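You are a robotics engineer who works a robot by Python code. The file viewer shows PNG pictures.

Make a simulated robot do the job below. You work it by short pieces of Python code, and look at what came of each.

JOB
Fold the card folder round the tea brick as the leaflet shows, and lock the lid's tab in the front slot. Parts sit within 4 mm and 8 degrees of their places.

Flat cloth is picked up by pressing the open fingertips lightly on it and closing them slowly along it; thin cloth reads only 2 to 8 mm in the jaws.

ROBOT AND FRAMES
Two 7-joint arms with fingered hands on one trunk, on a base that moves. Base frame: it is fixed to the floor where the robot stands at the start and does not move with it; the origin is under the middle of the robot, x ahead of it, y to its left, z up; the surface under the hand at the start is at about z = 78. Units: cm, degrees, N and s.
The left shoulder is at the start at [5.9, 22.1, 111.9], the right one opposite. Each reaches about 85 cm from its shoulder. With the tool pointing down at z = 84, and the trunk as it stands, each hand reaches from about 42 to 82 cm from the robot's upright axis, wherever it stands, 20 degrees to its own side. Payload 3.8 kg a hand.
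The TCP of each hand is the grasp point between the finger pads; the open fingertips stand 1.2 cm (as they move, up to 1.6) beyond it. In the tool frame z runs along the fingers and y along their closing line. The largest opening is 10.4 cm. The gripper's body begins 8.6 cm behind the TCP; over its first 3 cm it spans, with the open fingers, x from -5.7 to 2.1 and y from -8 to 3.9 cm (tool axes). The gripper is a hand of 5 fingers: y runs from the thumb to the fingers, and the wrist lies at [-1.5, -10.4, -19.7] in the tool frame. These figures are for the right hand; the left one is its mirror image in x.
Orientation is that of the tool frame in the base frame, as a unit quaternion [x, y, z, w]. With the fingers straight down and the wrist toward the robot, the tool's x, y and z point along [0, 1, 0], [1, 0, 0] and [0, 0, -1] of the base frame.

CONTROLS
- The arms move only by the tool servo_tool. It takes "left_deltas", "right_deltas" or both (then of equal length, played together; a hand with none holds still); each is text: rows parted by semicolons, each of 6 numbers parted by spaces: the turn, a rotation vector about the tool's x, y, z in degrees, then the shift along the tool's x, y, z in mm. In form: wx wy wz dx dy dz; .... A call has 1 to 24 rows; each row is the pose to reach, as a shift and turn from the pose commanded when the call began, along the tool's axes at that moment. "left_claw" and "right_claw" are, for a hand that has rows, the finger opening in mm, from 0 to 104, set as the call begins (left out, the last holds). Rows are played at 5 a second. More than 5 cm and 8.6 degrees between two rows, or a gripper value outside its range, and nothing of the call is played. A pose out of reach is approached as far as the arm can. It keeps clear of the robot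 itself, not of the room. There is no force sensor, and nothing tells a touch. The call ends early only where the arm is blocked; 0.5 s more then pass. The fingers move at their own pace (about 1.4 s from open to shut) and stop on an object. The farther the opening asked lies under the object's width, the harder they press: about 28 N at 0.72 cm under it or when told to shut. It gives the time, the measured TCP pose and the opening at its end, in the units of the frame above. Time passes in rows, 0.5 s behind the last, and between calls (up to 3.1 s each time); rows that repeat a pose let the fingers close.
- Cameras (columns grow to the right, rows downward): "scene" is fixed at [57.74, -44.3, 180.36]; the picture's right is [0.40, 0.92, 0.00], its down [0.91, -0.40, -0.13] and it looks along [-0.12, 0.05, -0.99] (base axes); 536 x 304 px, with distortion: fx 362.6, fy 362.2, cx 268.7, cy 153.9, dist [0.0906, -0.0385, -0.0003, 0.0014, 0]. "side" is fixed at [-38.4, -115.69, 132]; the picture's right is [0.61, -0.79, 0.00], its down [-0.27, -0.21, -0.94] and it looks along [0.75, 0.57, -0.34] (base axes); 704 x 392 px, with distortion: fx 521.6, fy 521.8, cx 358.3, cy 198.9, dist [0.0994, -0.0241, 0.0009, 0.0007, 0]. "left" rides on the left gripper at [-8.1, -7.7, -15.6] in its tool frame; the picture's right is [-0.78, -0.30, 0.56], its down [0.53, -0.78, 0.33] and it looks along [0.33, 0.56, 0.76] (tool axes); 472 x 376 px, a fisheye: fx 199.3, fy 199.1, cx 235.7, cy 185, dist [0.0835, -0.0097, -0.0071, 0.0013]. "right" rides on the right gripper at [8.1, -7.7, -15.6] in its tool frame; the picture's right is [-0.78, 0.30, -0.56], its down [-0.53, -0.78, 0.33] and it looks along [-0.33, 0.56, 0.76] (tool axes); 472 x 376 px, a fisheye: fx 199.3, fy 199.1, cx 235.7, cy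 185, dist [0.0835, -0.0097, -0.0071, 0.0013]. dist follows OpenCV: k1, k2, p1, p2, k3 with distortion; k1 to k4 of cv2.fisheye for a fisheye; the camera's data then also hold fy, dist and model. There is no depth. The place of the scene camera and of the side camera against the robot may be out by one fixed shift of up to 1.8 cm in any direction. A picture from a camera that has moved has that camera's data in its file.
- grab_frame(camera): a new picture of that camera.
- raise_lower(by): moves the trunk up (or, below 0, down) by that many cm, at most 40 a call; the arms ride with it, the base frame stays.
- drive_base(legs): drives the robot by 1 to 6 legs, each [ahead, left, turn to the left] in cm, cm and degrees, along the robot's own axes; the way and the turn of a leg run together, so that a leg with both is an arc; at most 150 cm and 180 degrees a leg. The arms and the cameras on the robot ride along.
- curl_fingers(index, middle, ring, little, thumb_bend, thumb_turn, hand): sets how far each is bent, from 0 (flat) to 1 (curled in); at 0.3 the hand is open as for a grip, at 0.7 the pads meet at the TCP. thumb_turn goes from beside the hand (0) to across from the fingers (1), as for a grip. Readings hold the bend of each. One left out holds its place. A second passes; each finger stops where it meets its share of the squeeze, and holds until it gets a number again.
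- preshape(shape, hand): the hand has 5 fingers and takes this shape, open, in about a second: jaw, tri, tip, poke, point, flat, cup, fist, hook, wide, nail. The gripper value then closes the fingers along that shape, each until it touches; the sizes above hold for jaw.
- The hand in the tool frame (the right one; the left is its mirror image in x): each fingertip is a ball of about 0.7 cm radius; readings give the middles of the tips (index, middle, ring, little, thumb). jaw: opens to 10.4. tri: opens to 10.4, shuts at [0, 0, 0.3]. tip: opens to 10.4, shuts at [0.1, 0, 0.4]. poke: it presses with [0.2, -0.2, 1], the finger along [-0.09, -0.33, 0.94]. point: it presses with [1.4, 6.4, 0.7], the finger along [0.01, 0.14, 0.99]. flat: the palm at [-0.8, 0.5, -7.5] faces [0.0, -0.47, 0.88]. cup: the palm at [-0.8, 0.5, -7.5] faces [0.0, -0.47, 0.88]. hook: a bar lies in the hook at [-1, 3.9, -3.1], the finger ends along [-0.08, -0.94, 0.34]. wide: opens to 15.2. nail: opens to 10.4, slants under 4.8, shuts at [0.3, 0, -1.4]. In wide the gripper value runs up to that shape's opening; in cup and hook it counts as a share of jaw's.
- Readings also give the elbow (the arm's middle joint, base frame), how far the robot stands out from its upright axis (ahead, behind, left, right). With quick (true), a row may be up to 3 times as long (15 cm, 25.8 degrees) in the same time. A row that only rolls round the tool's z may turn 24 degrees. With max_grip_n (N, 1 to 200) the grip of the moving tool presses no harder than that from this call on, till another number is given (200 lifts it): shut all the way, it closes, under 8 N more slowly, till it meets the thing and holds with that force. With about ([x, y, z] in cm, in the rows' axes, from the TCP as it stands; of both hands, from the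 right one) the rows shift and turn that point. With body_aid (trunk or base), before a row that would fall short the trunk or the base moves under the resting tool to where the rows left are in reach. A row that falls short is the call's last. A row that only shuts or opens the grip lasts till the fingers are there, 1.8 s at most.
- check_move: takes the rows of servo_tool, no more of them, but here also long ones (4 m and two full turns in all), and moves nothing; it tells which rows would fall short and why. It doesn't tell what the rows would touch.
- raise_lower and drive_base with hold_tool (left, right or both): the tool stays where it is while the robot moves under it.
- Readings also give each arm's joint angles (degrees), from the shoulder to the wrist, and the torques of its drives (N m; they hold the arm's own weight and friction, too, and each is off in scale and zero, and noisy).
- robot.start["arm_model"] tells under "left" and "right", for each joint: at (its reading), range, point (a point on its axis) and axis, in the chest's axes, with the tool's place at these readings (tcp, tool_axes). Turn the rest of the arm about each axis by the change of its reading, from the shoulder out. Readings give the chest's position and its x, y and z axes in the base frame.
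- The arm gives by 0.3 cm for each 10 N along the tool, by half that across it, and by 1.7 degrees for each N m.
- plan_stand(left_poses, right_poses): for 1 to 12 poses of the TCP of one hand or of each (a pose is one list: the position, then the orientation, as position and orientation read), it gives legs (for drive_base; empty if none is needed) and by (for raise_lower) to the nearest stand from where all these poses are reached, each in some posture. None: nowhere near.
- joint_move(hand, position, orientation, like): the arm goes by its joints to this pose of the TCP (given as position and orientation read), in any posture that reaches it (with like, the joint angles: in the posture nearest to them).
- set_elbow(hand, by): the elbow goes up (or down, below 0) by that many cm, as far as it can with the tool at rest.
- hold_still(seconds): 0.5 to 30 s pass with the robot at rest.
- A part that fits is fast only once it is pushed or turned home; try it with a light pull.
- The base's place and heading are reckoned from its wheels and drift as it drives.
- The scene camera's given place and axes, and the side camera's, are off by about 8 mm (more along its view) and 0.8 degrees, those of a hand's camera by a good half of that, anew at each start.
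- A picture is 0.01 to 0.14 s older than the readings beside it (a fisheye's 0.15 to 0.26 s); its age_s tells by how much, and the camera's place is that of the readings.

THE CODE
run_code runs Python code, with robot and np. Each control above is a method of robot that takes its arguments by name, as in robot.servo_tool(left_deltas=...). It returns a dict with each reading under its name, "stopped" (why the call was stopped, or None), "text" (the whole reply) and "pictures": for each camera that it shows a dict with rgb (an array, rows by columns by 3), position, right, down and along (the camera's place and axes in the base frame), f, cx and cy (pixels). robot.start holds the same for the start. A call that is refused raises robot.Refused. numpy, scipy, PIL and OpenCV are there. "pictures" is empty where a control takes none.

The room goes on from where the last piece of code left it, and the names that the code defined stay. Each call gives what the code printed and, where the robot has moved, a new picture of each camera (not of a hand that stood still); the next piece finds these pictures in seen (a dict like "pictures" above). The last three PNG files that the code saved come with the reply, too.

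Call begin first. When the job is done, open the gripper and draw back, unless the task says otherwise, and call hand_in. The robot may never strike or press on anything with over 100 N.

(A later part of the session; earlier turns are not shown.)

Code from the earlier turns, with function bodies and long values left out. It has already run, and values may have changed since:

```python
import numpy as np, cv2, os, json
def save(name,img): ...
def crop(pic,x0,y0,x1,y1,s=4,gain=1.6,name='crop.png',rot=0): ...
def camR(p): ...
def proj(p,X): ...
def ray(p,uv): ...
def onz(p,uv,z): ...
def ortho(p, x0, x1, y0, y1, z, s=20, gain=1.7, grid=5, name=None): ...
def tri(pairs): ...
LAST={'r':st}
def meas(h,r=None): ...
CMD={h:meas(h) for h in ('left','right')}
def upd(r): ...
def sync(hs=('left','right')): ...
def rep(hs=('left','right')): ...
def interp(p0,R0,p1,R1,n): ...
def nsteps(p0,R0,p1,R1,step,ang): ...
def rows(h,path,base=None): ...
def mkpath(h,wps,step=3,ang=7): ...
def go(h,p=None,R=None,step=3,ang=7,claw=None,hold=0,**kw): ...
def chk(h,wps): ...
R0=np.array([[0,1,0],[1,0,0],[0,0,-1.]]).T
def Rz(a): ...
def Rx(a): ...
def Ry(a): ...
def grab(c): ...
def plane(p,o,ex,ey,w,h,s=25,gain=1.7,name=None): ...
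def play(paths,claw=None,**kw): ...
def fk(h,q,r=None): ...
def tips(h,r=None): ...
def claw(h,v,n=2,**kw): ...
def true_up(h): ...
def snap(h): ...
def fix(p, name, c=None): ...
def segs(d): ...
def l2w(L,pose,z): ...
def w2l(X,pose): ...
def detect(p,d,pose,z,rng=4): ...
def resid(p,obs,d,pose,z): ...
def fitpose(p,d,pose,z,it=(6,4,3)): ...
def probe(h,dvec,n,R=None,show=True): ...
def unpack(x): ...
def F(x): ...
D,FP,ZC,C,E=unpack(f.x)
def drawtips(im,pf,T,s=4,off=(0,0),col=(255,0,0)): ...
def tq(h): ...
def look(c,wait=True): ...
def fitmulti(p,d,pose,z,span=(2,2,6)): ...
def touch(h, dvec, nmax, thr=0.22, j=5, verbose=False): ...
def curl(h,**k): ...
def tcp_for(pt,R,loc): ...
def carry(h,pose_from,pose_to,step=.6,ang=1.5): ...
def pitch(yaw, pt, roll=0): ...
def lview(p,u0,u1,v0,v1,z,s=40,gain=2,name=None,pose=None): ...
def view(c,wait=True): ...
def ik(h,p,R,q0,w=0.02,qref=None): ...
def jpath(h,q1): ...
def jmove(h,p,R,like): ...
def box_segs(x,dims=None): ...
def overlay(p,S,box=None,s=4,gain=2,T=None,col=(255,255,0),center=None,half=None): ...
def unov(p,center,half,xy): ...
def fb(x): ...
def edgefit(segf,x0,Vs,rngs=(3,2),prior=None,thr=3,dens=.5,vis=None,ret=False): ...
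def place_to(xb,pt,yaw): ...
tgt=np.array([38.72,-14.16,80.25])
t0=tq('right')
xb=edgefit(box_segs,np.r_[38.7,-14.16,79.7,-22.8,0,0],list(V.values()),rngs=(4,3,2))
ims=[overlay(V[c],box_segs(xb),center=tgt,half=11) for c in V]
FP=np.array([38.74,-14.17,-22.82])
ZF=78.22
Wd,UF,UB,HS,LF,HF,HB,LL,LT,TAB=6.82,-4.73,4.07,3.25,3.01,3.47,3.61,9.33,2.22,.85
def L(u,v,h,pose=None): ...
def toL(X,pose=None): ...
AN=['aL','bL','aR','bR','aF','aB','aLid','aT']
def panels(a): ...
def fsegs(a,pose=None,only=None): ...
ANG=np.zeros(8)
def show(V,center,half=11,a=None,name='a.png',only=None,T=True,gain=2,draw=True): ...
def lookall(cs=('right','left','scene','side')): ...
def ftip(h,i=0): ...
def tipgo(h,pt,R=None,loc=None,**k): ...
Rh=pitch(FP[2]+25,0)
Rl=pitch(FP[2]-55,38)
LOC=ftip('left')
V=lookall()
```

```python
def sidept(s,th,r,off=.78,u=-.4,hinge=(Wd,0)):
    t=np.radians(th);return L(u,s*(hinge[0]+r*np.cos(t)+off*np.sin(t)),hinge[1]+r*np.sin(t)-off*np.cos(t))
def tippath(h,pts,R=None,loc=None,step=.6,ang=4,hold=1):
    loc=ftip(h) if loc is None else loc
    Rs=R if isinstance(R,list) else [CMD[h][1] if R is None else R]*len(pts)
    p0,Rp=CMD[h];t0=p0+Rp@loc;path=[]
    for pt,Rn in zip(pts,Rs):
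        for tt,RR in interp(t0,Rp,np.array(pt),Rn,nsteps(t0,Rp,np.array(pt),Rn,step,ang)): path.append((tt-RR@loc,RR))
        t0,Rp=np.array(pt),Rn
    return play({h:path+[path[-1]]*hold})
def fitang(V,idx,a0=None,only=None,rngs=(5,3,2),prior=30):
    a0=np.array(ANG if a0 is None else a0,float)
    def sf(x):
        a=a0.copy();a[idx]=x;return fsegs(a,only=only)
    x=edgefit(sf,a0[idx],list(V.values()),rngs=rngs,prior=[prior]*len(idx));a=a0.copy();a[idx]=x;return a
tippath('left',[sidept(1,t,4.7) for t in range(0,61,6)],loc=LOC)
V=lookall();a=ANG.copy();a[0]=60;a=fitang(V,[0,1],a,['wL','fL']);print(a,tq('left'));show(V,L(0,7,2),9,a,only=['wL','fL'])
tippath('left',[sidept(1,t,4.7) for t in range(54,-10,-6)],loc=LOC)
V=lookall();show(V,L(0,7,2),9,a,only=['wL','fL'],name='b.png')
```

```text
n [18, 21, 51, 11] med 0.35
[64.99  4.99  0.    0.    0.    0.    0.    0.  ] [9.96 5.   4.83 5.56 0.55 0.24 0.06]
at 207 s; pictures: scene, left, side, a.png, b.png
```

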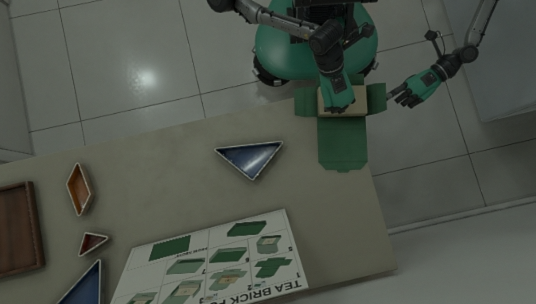

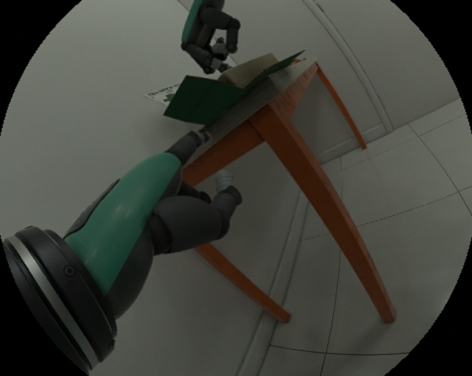

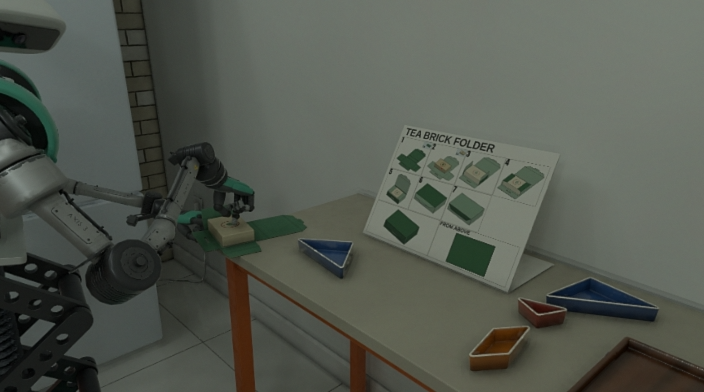

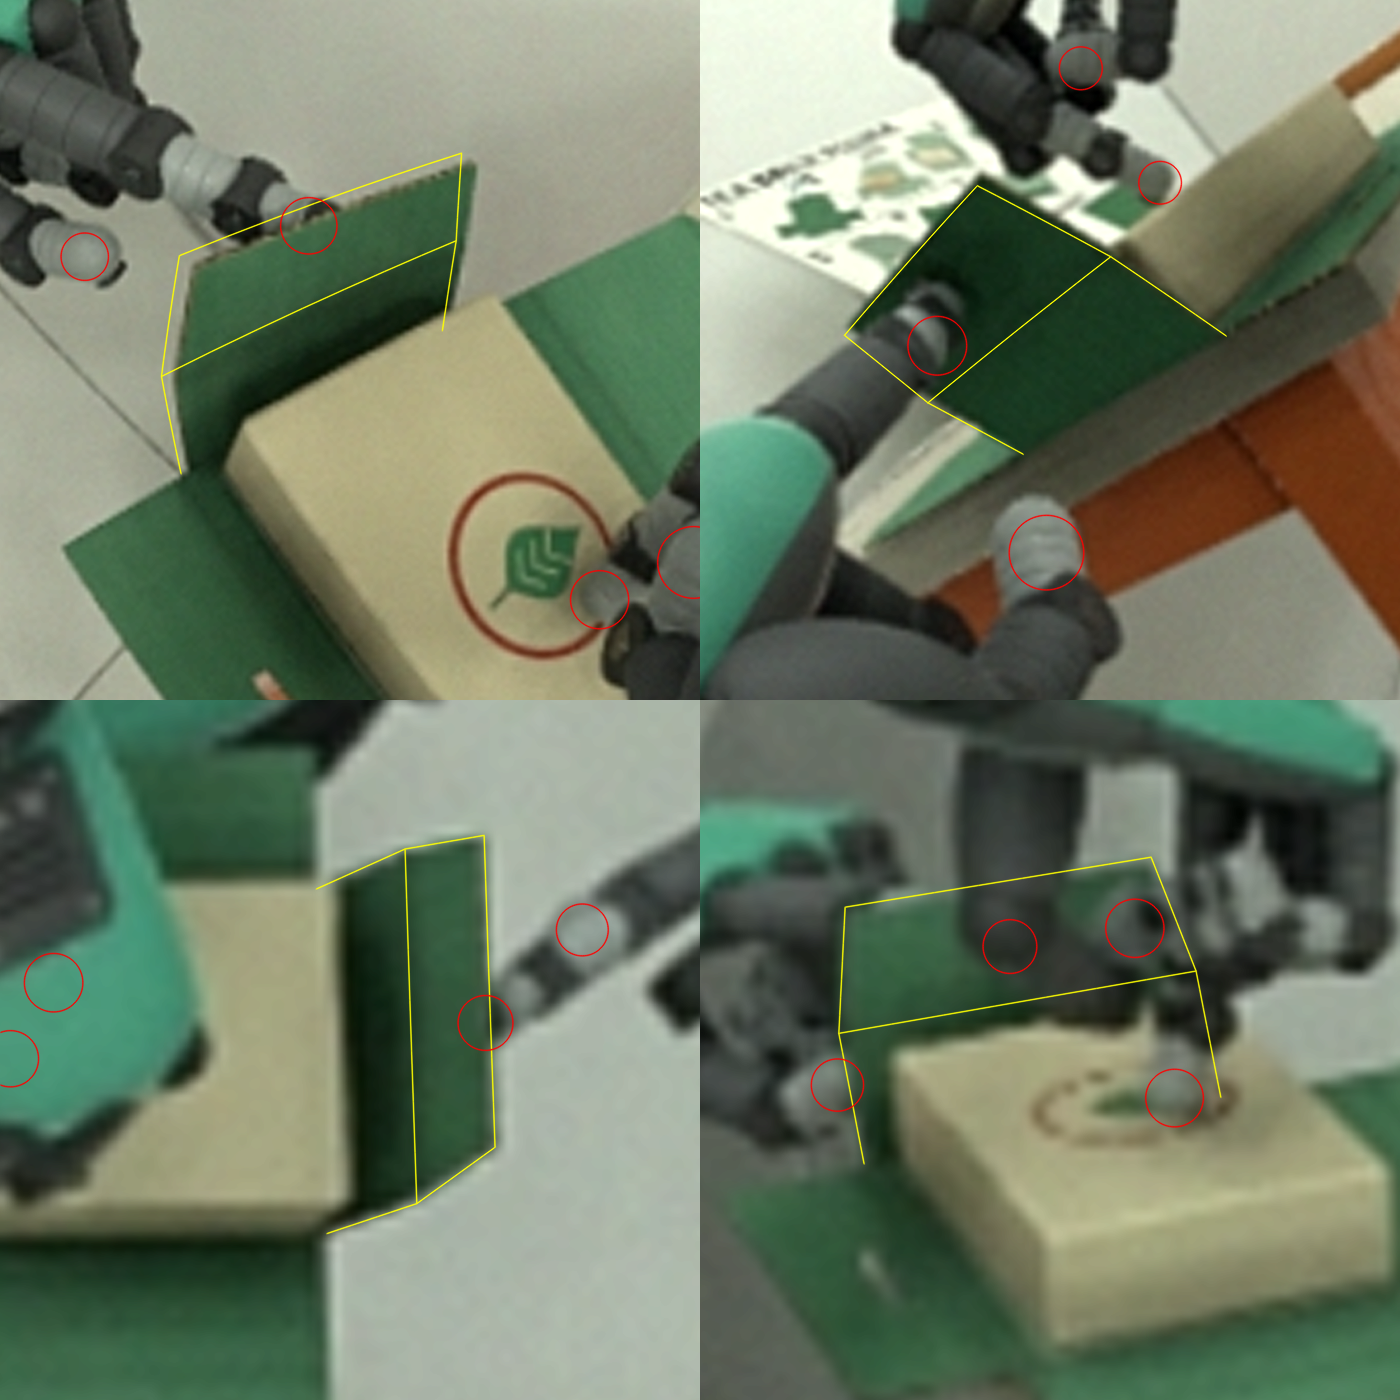

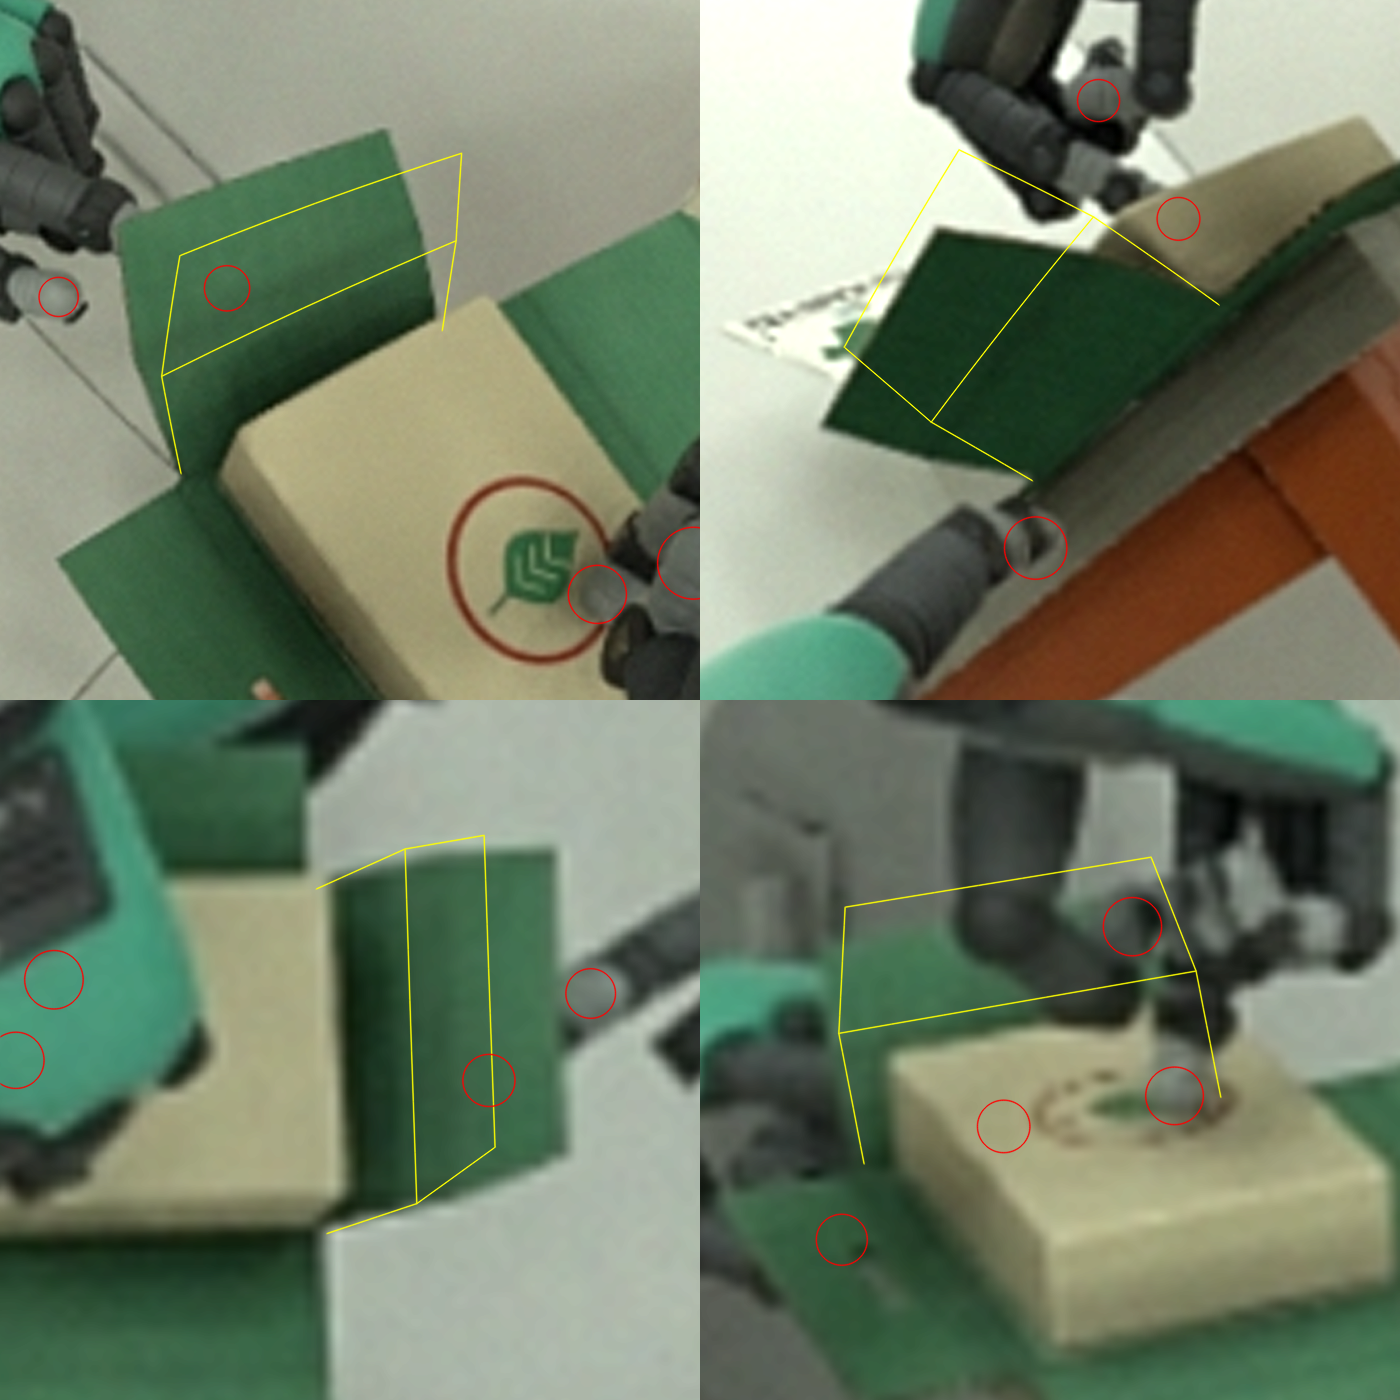

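```python
def inpoly(pt,poly):
    return cv2.pointPolygonTest(poly.astype(np.float32),(float(pt[0]),float(pt[1])),True)
BOFF=np.array([0.1,0.05,0.3])  # brick's u, v, yaw on the base
def brickx(pose,boff=None):
    boff=BOFF if boff is None else boff
    return np.r_[L(boff[0],boff[1],1.49,pose),pose[2]+boff[2],0,0]
def visible(a,pose,p,X,brick=True):
    o=toL(p['position'],pose)[0];x=toL(X,pose)[0];d=o-x;d/=np.linalg.norm(d)
    if brick:
        lo=np.array([-3.8,-6.3,0.1]);hi=np.array([3.9,6.3,2.85]);t1=(lo-x)/d;t2=(hi-x)/d
        tn=np.minimum(t1,t2).max();tf=np.maximum(t1,t2).min()
        if tf>max(tn,0.2): return False
    for k,v in panels(a).items():
        if k=='slot': continue
        e1=v[1]-v[0];e1/=np.linalg.norm(e1);n=np.cross(e1,v[-1]-v[0]);n/=np.linalg.norm(n);e2=np.cross(n,e1)
        den=n@d
        if abs(den)<1e-3: continue
        t=n@(v[0]-x)/den
        if t<0.25: continue
        q=x+t*d-v[0]
        if inpoly((q@e1,q@e2),np.c_[(v-v[0])@e1,(v-v[0])@e2])>0.02: return False
    return True
def fitall(V,idx,a0=None,pose0=None,rngs=(4,3,2),pa=20,pp=(1,1,3),brick=True,only=None):
    global ANG,FP,BOFF
    a0=np.array(ANG if a0 is None else a0,float);pose0=np.array(FP if pose0 is None else pose0,float);n=len(idx)
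    def un(x):
        a=a0.copy();a[idx]=x[:n];return a,x[n:n+3],x[n+3:]
    def sf(x):
        a,ps,bo=un(x);return fsegs(a,ps,only)+(box_segs(brickx(ps,bo)) if brick else [])
    def vis(x,p,X,k):
        a,ps,bo=un(x);return visible(a,ps,p,X)
    x=edgefit(sf,np.r_[a0[idx],pose0,BOFF],list(V.values()),rngs=rngs,prior=[pa]*n+list(pp)+[.3,.3,1.5],vis=vis)
    ANG,FP,BOFF=un(x);print('angles',dict(zip(AN,ANG.round(1).tolist())),'pose',FP,'brick',BOFF)
def show(V,center,half=11,a=None,name='a.png',only=None,T=True,gain=2,draw=True):
    a=ANG if a is None else a
    TT=np.vstack([tips('left')[[0,4]],tips('right')[[0,4]]]) if T else None;ims=[]
    for c in V:
        S=[]
        if draw:
            for A_,B_ in fsegs(a,only=only):
                q=np.linspace(A_,B_,max(2,int(np.linalg.norm(B_-A_)/.7)+1))
                S+=[(q[i]+(q[i+1]-q[i])*.2,q[i]+(q[i+1]-q[i])*.8) for i in range(len(q)-1) if visible(a,FP,V[c],(q[i]+q[i+1])/2)]
        ims.append(overlay(V[c],S,center=center,half=half,T=TT,gain=gain))
    im=np.vstack([np.hstack(ims[:2]),np.hstack(ims[2:])]) if len(ims)==4 else np.hstack(ims)
    save(name,im)
a=ANG.copy();a[0]=47;fitall(V,[0,1,2,3,4],a,rngs=(6,4,2));show(V,L(0,3,2),12)
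```

```text
n [240, 84, 323, 331] med 0.3
angles {'aL': 41.3, 'bL': 2.5, 'aR': 1.1, 'bR': 0.0, 'aF': 2.3, 'aB': 0.0, 'aLid': 0.0, 'aT': 0.0} pose [ 38.66 -14.26 -22.1 ] brick [0.05 0.03 0.47]
at 207 s; pictures: a.png
```

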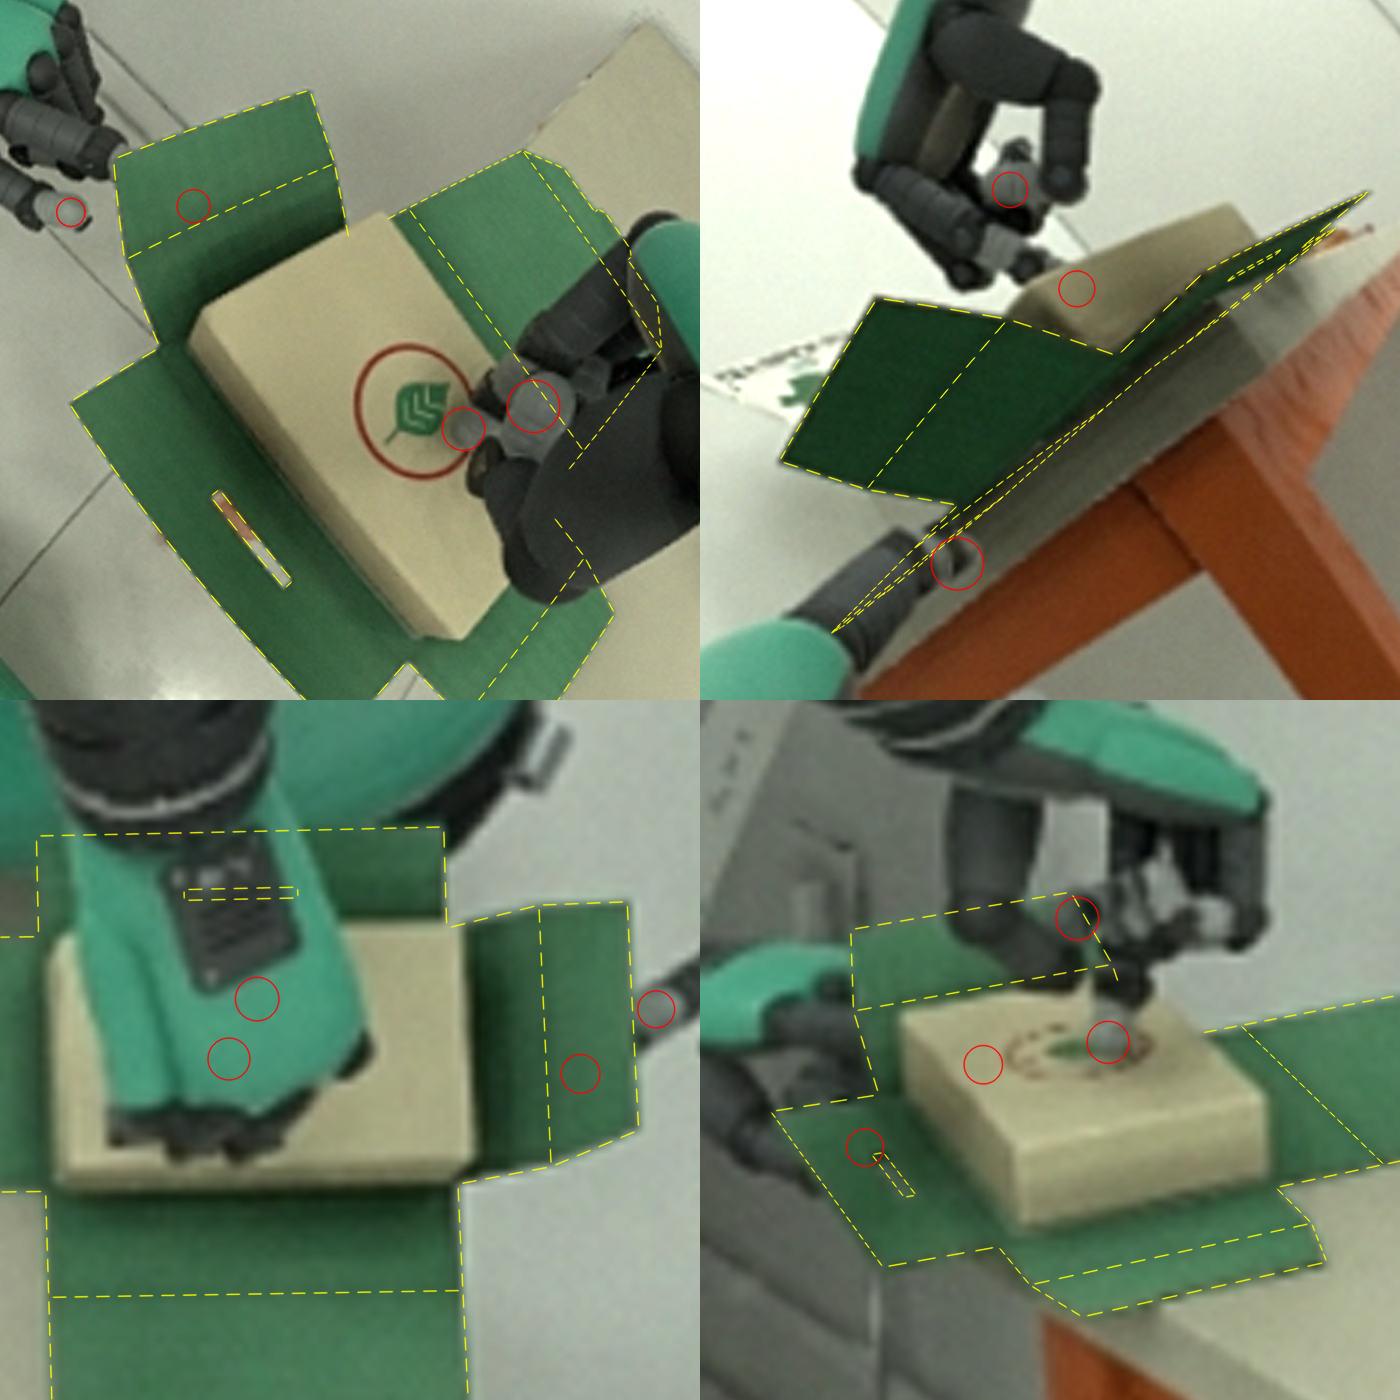

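```python
tippath('left',[sidept(1,20,4.2),sidept(1,40,3.6),sidept(1,55,3.0),sidept(1,70,2.6),sidept(1,84,2.5)],loc=LOC,step=.5)
print(toL(tips('left')[0]),tq('left'))
V=lookall();a=ANG.copy();a[0]=88;fitall(V,[0,1],a,rngs=(6,4,2));show(V,L(0,5,2),9)
```

```text
[[-0.25  7.65  3.19]] [10.09  4.99  4.62  5.77  0.52  0.18  0.04]
n [225, 88, 294, 315] med 0.3
angles {'aL': 85.6, 'bL': 4.6, 'aR': 1.1, 'bR': 0.0, 'aF': 2.3, 'aB': 0.0, 'aLid': 0.0, 'aT': 0.0} pose [ 38.67 -14.31 -22.05] brick [0.06 0.04 0.28]
at 211 s; pictures: scene, left, side, a.png
```

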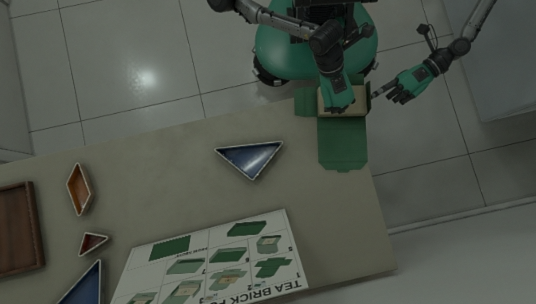

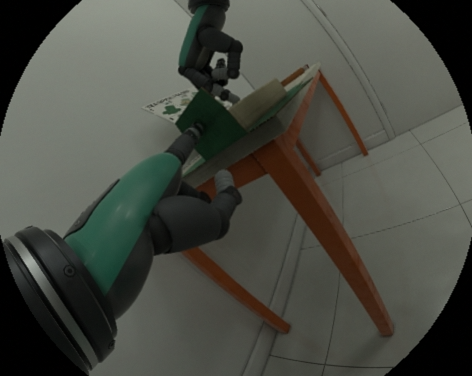

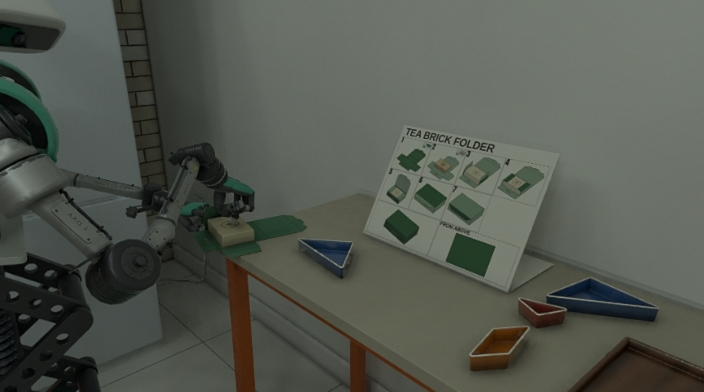

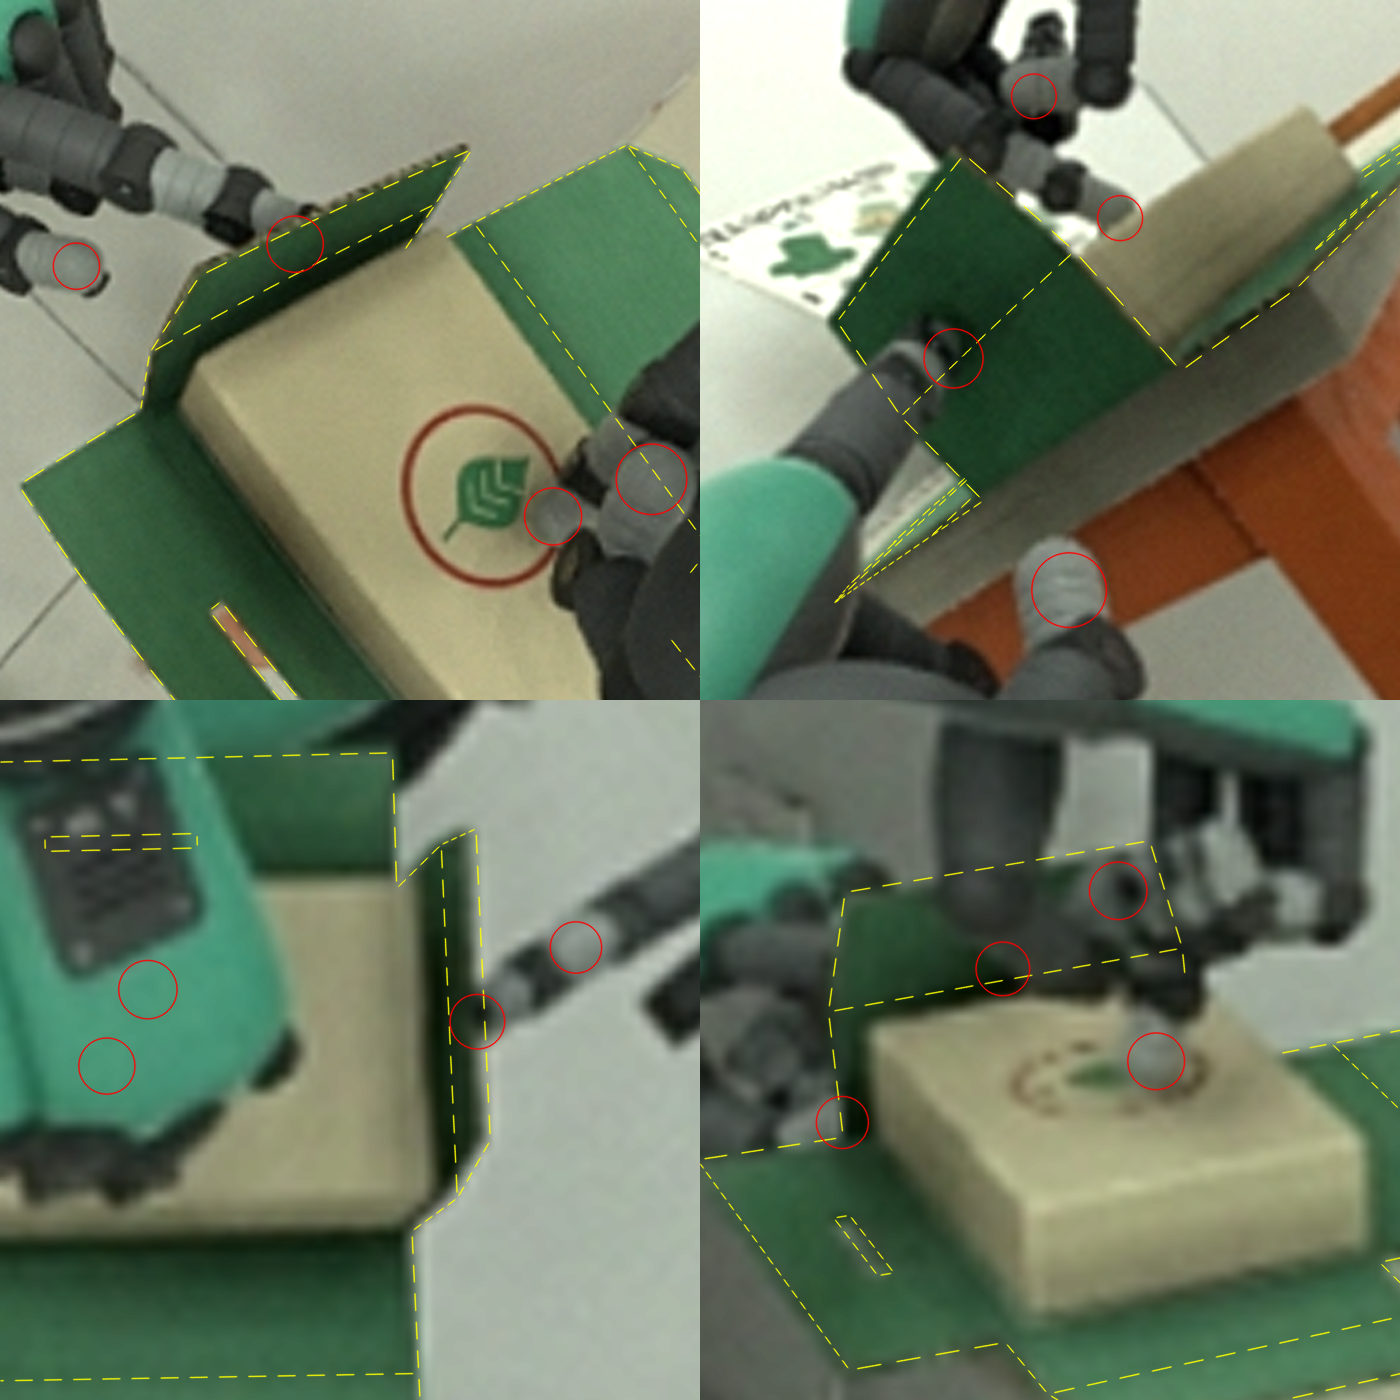

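```python
tippath('left',[L(-.4,7.5,2.1)],loc=LOC,step=.2,hold=2);print(toL(tips('left')[0]),tq('left'))
upd(robot.hold_still(seconds=5))
V=lookall();a=ANG.copy();a[0]=95;a[1]=1;fitall(V,[0,1],a,rngs=(5,3,2));show(V,L(0,5,2),9)
tippath('left',[L(-.4,9,2),L(-2,14,2)],loc=LOC,step=.6)
V=lookall();a=ANG.copy();a[0]=70;fitall(V,[0,1],a,rngs=(7,5,3,2));show(V,L(0,5,2),9,name='b.png')
upd(robot.hold_still(seconds=10));V=lookall();fitall(V,[0,1],rngs=(5,3,2))
```

```text
[[-0.44  7.26  2.61]] [ 8.31  5.4   3.62  2.31 -0.14  1.04 -0.01]
n [246, 119, 279, 310] med 0.3
angles {'aL': 82.0, 'bL': 21.6, 'aR': 1.1, 'bR': 0.0, 'aF': 2.3, 'aB': 0.0, 'aLid': 0.0, 'aT': 0.0} pose [ 38.49 -14.85 -20.7 ] brick [0.06 0.09 0.3 ]
n [225, 144, 325, 348] med 0.3
angles {'aL': 64.3, 'bL': -0.1, 'aR': 1.1, 'bR': 0.0, 'aF': 2.3, 'aB': 0.0, 'aLid': 0.0, 'aT': 0.0} pose [ 38.54 -14.83 -22.45] brick [0.08 0.05 0.28]
n [253, 148, 319, 335] med 0.3
angles {'aL': 63.7, 'bL': 3.3, 'aR': 1.1, 'bR': 0.0, 'aF': 2.3, 'aB': 0.0, 'aLid': 0.0, 'aT': 0.0} pose [ 38.52 -14.79 -22.55] brick [0.05 0.12 0.56]
at 233 s; pictures: scene, left, side, a.png, b.png
```

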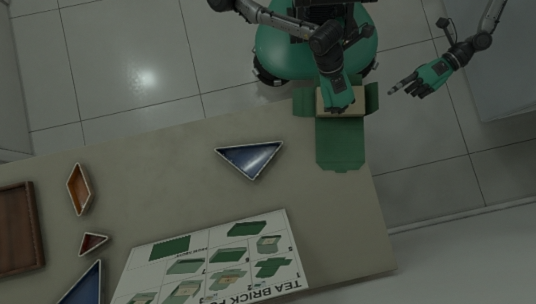

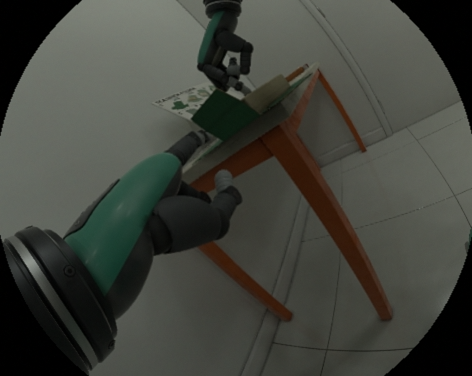

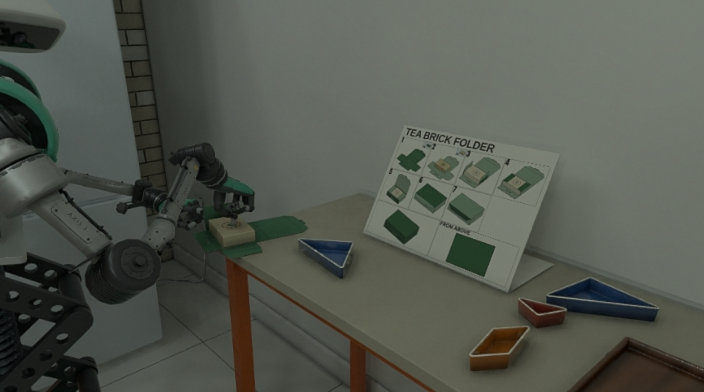

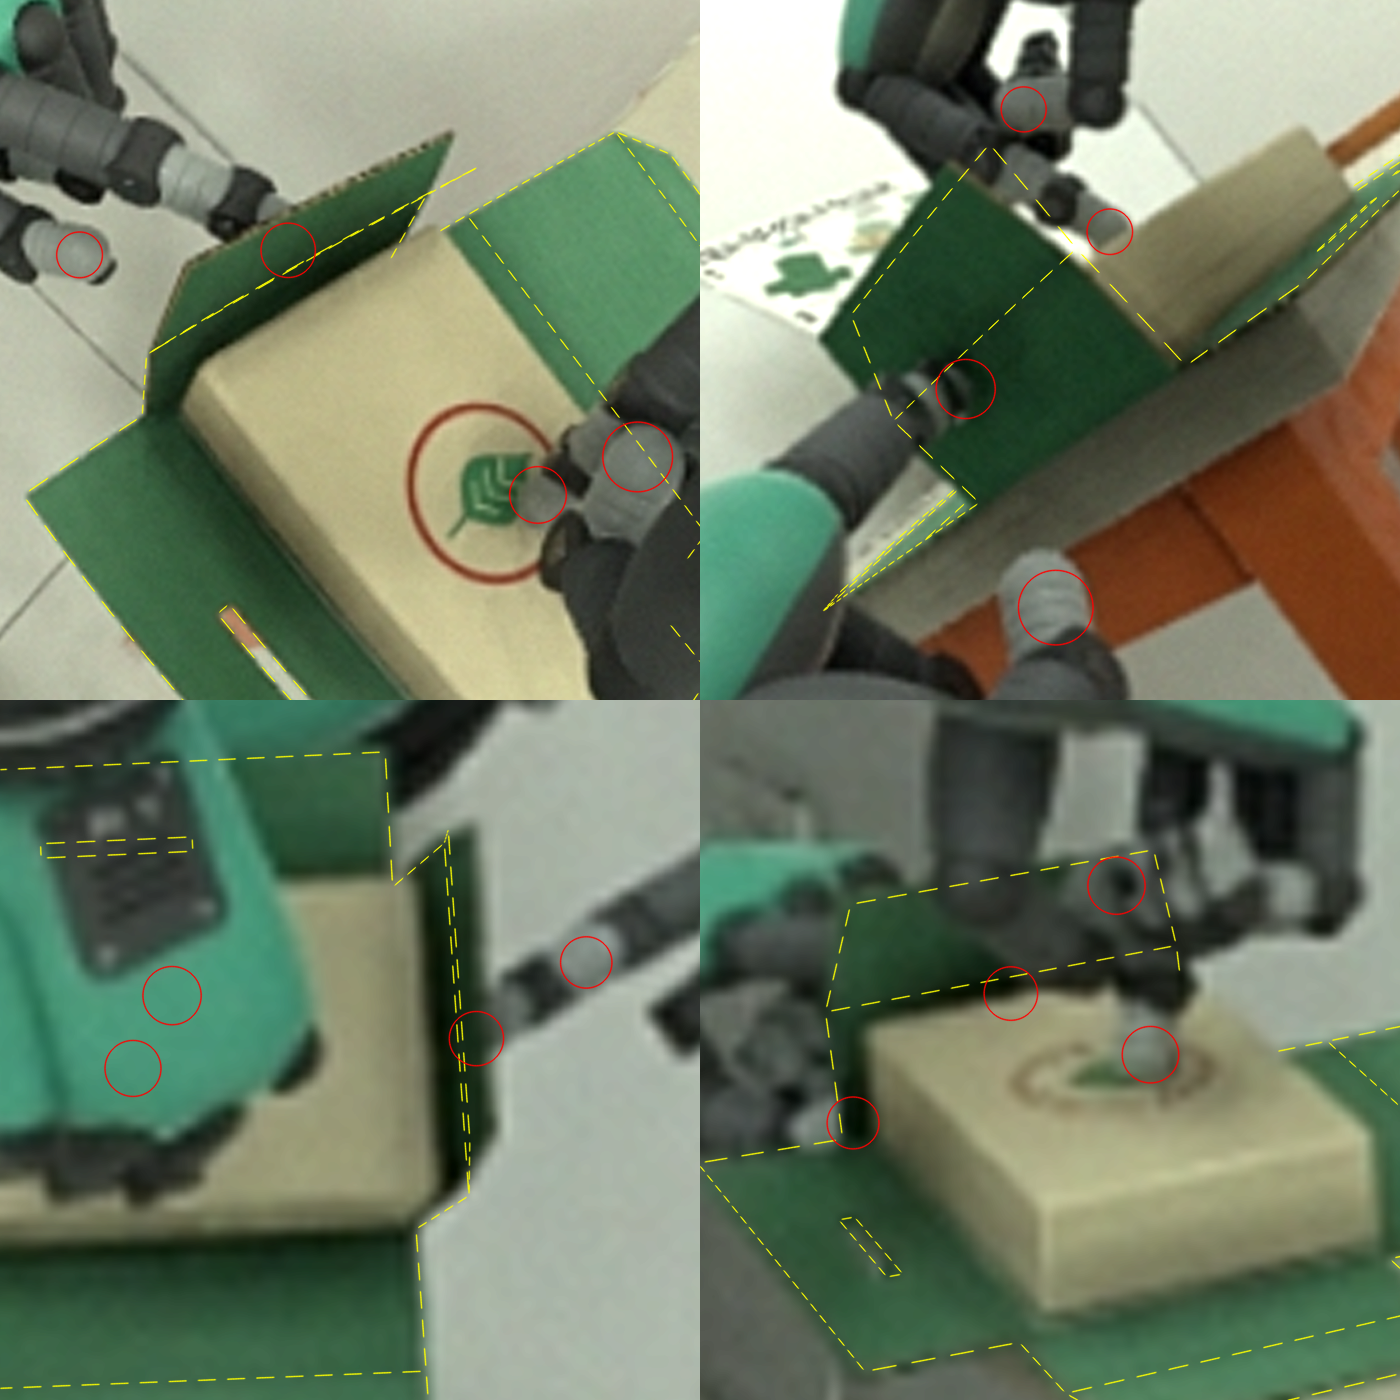

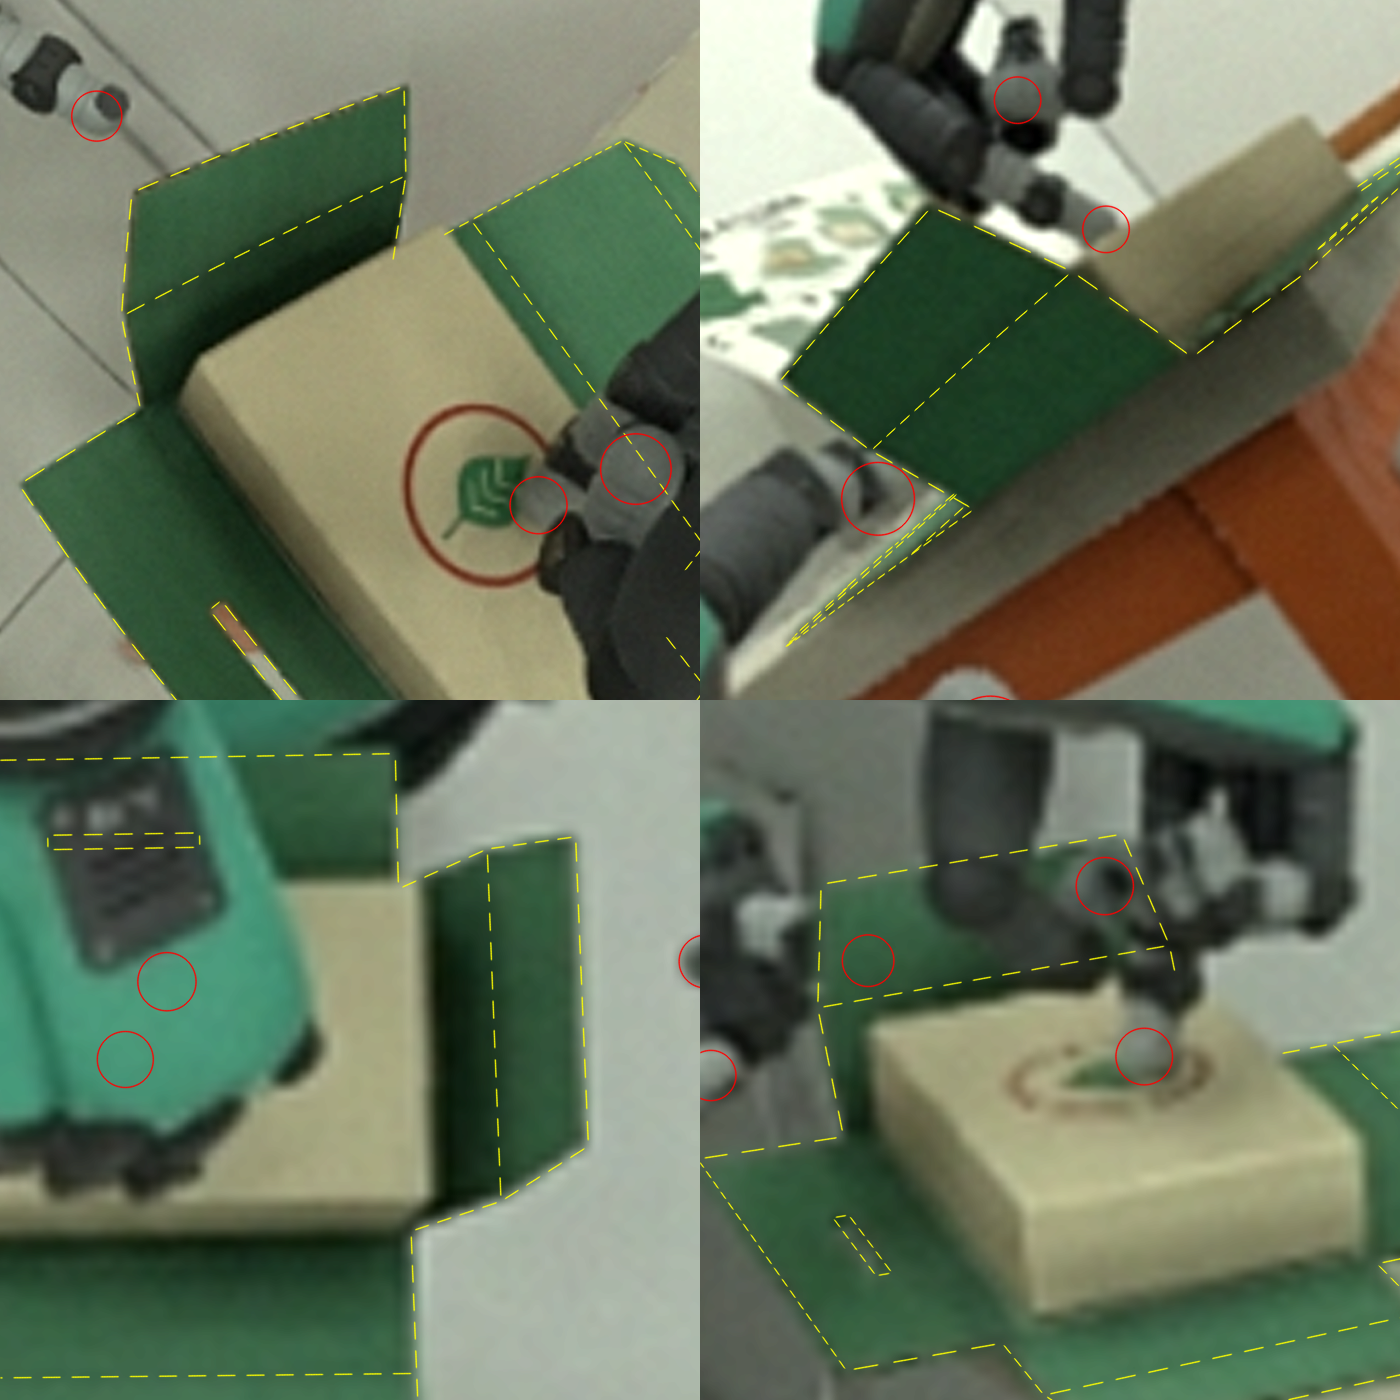

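```python
ANG[1]=1
go('right',CMD['right'][0]+[0,0,3],step=1)
go('right',L(-12,-20,12),pitch(FP[2]+25,10))
upd(robot.preshape(shape='point',hand='right'));curl('right',index=0.0);curl('right',index=0.0);LOCR=ftip('right')
Rh=pitch(FP[2]-20,-15);Rr=pitch(FP[2]+25,38)
print(chk('left',[(tcp_for(L(-4,12,11),Rl,LOC),Rl),(tcp_for(L(.5,-1,10),Rh,LOC),Rh),(tcp_for(L(.5,-1,3.6),Rh,LOC),Rh)]))
print(chk('right',[(tcp_for(L(-8,-16,-2),Rr,LOCR),Rr),(tcp_for(L(-3.5,-11.5,-1.5),Rr,LOCR),Rr),(tcp_for(L(-2,-7.5,4.7),Rr,LOCR),Rr)]))
```

```text
STOPPED None ['right hand out of reach, approached as far as the arm can: row 6 (row 6: joint 4 at its end (1 is at the shoulder); short by 2.9 cm and 1.0 degrees)']
[0.03, 1.0, 1.0, 0.99, 0.99, 0.87] [[1.22, 9.39, -2.01], [-0.99, -0.7, -5.76], [-2.46, -1.02, -6.3], [-3.73, -1.02, -6.59], [1.83, 3.18, -2.68]]
[0.0, 1.0, 1.0, 0.99, 0.99, 0.87] [[1.21, 9.58, -2.38], [-0.99, -0.7, -5.76], [-2.46, -1.02, -6.3], [-3.73, -1.02, -6.59], [1.83, 3.18, -2.68]]
every row is in reach
left fingertips at the last pose, as now bent (base frame): [[38.7, -16.1, 81.5], [33.5, -8.4, 87.4], [34.4, -7.1, 87.9], [35.2, -6.3, 88.3], [33.8, -12.4, 83.2]]
right hand would fall short: row 1 (row 1: joint 4 at its end (1 is at the shoulder); short by 21.4 cm and 31.0 degrees; another posture of the arm reaches the last pose; with body_aid the robot looks for a place from which the rows are in reach)
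right fingertips at the last pose, as now bent (base frame): [[33.8, -20.8, 82.8], [23.7, -23.5, 79.2], [23.2, -25.0, 79.4], [23.1, -26.2, 79.6], [28.5, -20.5, 79.1]]
at 240 s; pictures: scene, right, side
```

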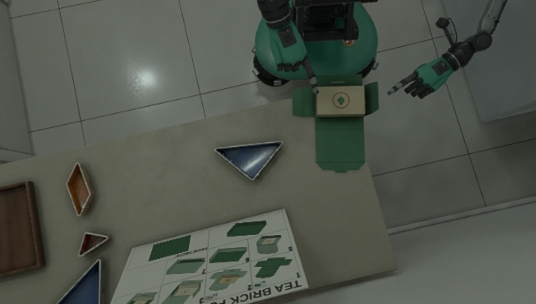

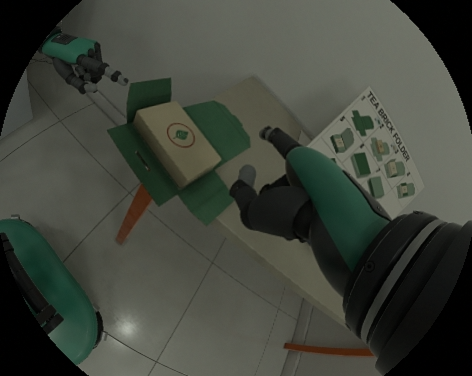

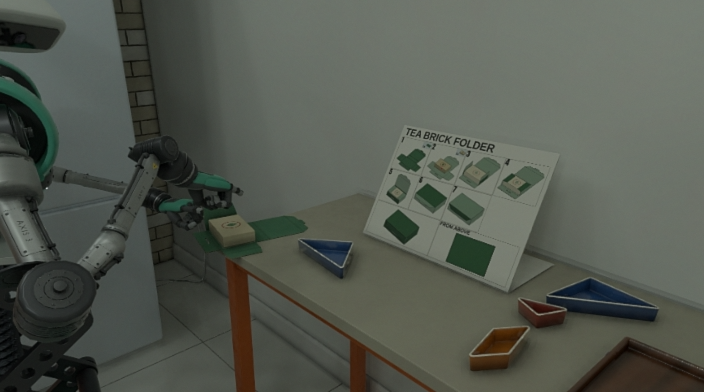

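```python
r=upd(robot.drive_base(legs=[[-12,0,0]]));sync();print(r['robot x, y, heading'],r['stopped']);rep()
print(chk('left',[(tcp_for(L(-8,12,11),Rl,LOC),Rl),(tcp_for(L(.5,-1,10),Rh,LOC),Rh),(tcp_for(L(.5,-1,3.6),Rh,LOC),Rh)]))
print(chk('right',[(tcp_for(L(-12,-16,6),Rr,LOCR),Rr),(tcp_for(L(-8,-16,-2),Rr,LOCR),Rr),(tcp_for(L(-3.5,-11.5,-1.5),Rr,LOCR),Rr),(tcp_for(L(-2,-7.5,4.7),Rr,LOCR),Rr)]))
V=lookall()
for c in V: 
    fp=FP.copy();bo=BOFF.copy();fitall({c:V[c]},[],rngs=(5,3,2));FP=fp;BOFF=bo
```

```text
[-18.67, 8.99, -20.3] None
left p [29.8   9.1  72.29] err [0. 0. 0.] rot err [0. 0. 0.] open 4.92 J [  4.  53. -23. 100. 135. -33. -99.] elb [ 3. 48. 93.]
right p [ 14.93 -19.83  88.44] err [0. 0. 0.] rot err [0. 0. 0.] open 5.03 J [ 14.  46. -13. 144.  37. -81.  25.] elb [-24. -35.  92.]
every row is in reach
left fingertips at the last pose, as now bent (base frame): [[38.7, -16.0, 81.7], [33.5, -8.3, 87.6], [34.4, -7.0, 88.1], [35.3, -6.2, 88.5], [33.8, -12.3, 83.5]]
every row is in reach
right fingertips at the last pose, as now bent (base frame): [[33.9, -20.9, 82.8], [23.7, -23.6, 79.2], [23.3, -25.1, 79.4], [23.1, -26.3, 79.6], [28.5, -20.5, 79.1]]
n [338] med 0.29
angles {'aL': 63.7, 'bL': 1.0, 'aR': 1.1, 'bR': 0.0, 'aF': 2.3, 'aB': 0.0, 'aLid': 0.0, 'aT': 0.0} pose [ 38.18 -14.91 -22.49] brick [0.32 0.06 0.64]
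n [95] med 0.35
angles {'aL': 63.7, 'bL': 1.0, 'aR': 1.1, 'bR': 0.0, 'aF': 2.3, 'aB': 0.0, 'aLid': 0.0, 'aT': 0.0} pose [ 38.3  -14.81 -17.15] brick [-1.23  1.5   1.08]
n [391] med 0.18
angles {'aL': 63.7, 'bL': 1.0, 'aR': 1.1, 'bR': 0.0, 'aF': 2.3, 'aB': 0.0, 'aLid': 0.0, 'aT': 0.0} pose [ 38.53 -14.84 -22.38] brick [0.03 0.13 0.09]
n [404] med 0.22
angles {'aL': 63.7, 'bL': 1.0, 'aR': 1.1, 'bR': 0.0, 'aF': 2.3, 'aB': 0.0, 'aLid': 0.0, 'aT': 0.0} pose [ 38.46 -14.95 -22.41] brick [0.04 0.33 0.39]
at 242 s; pictures: scene, right, left, side
```

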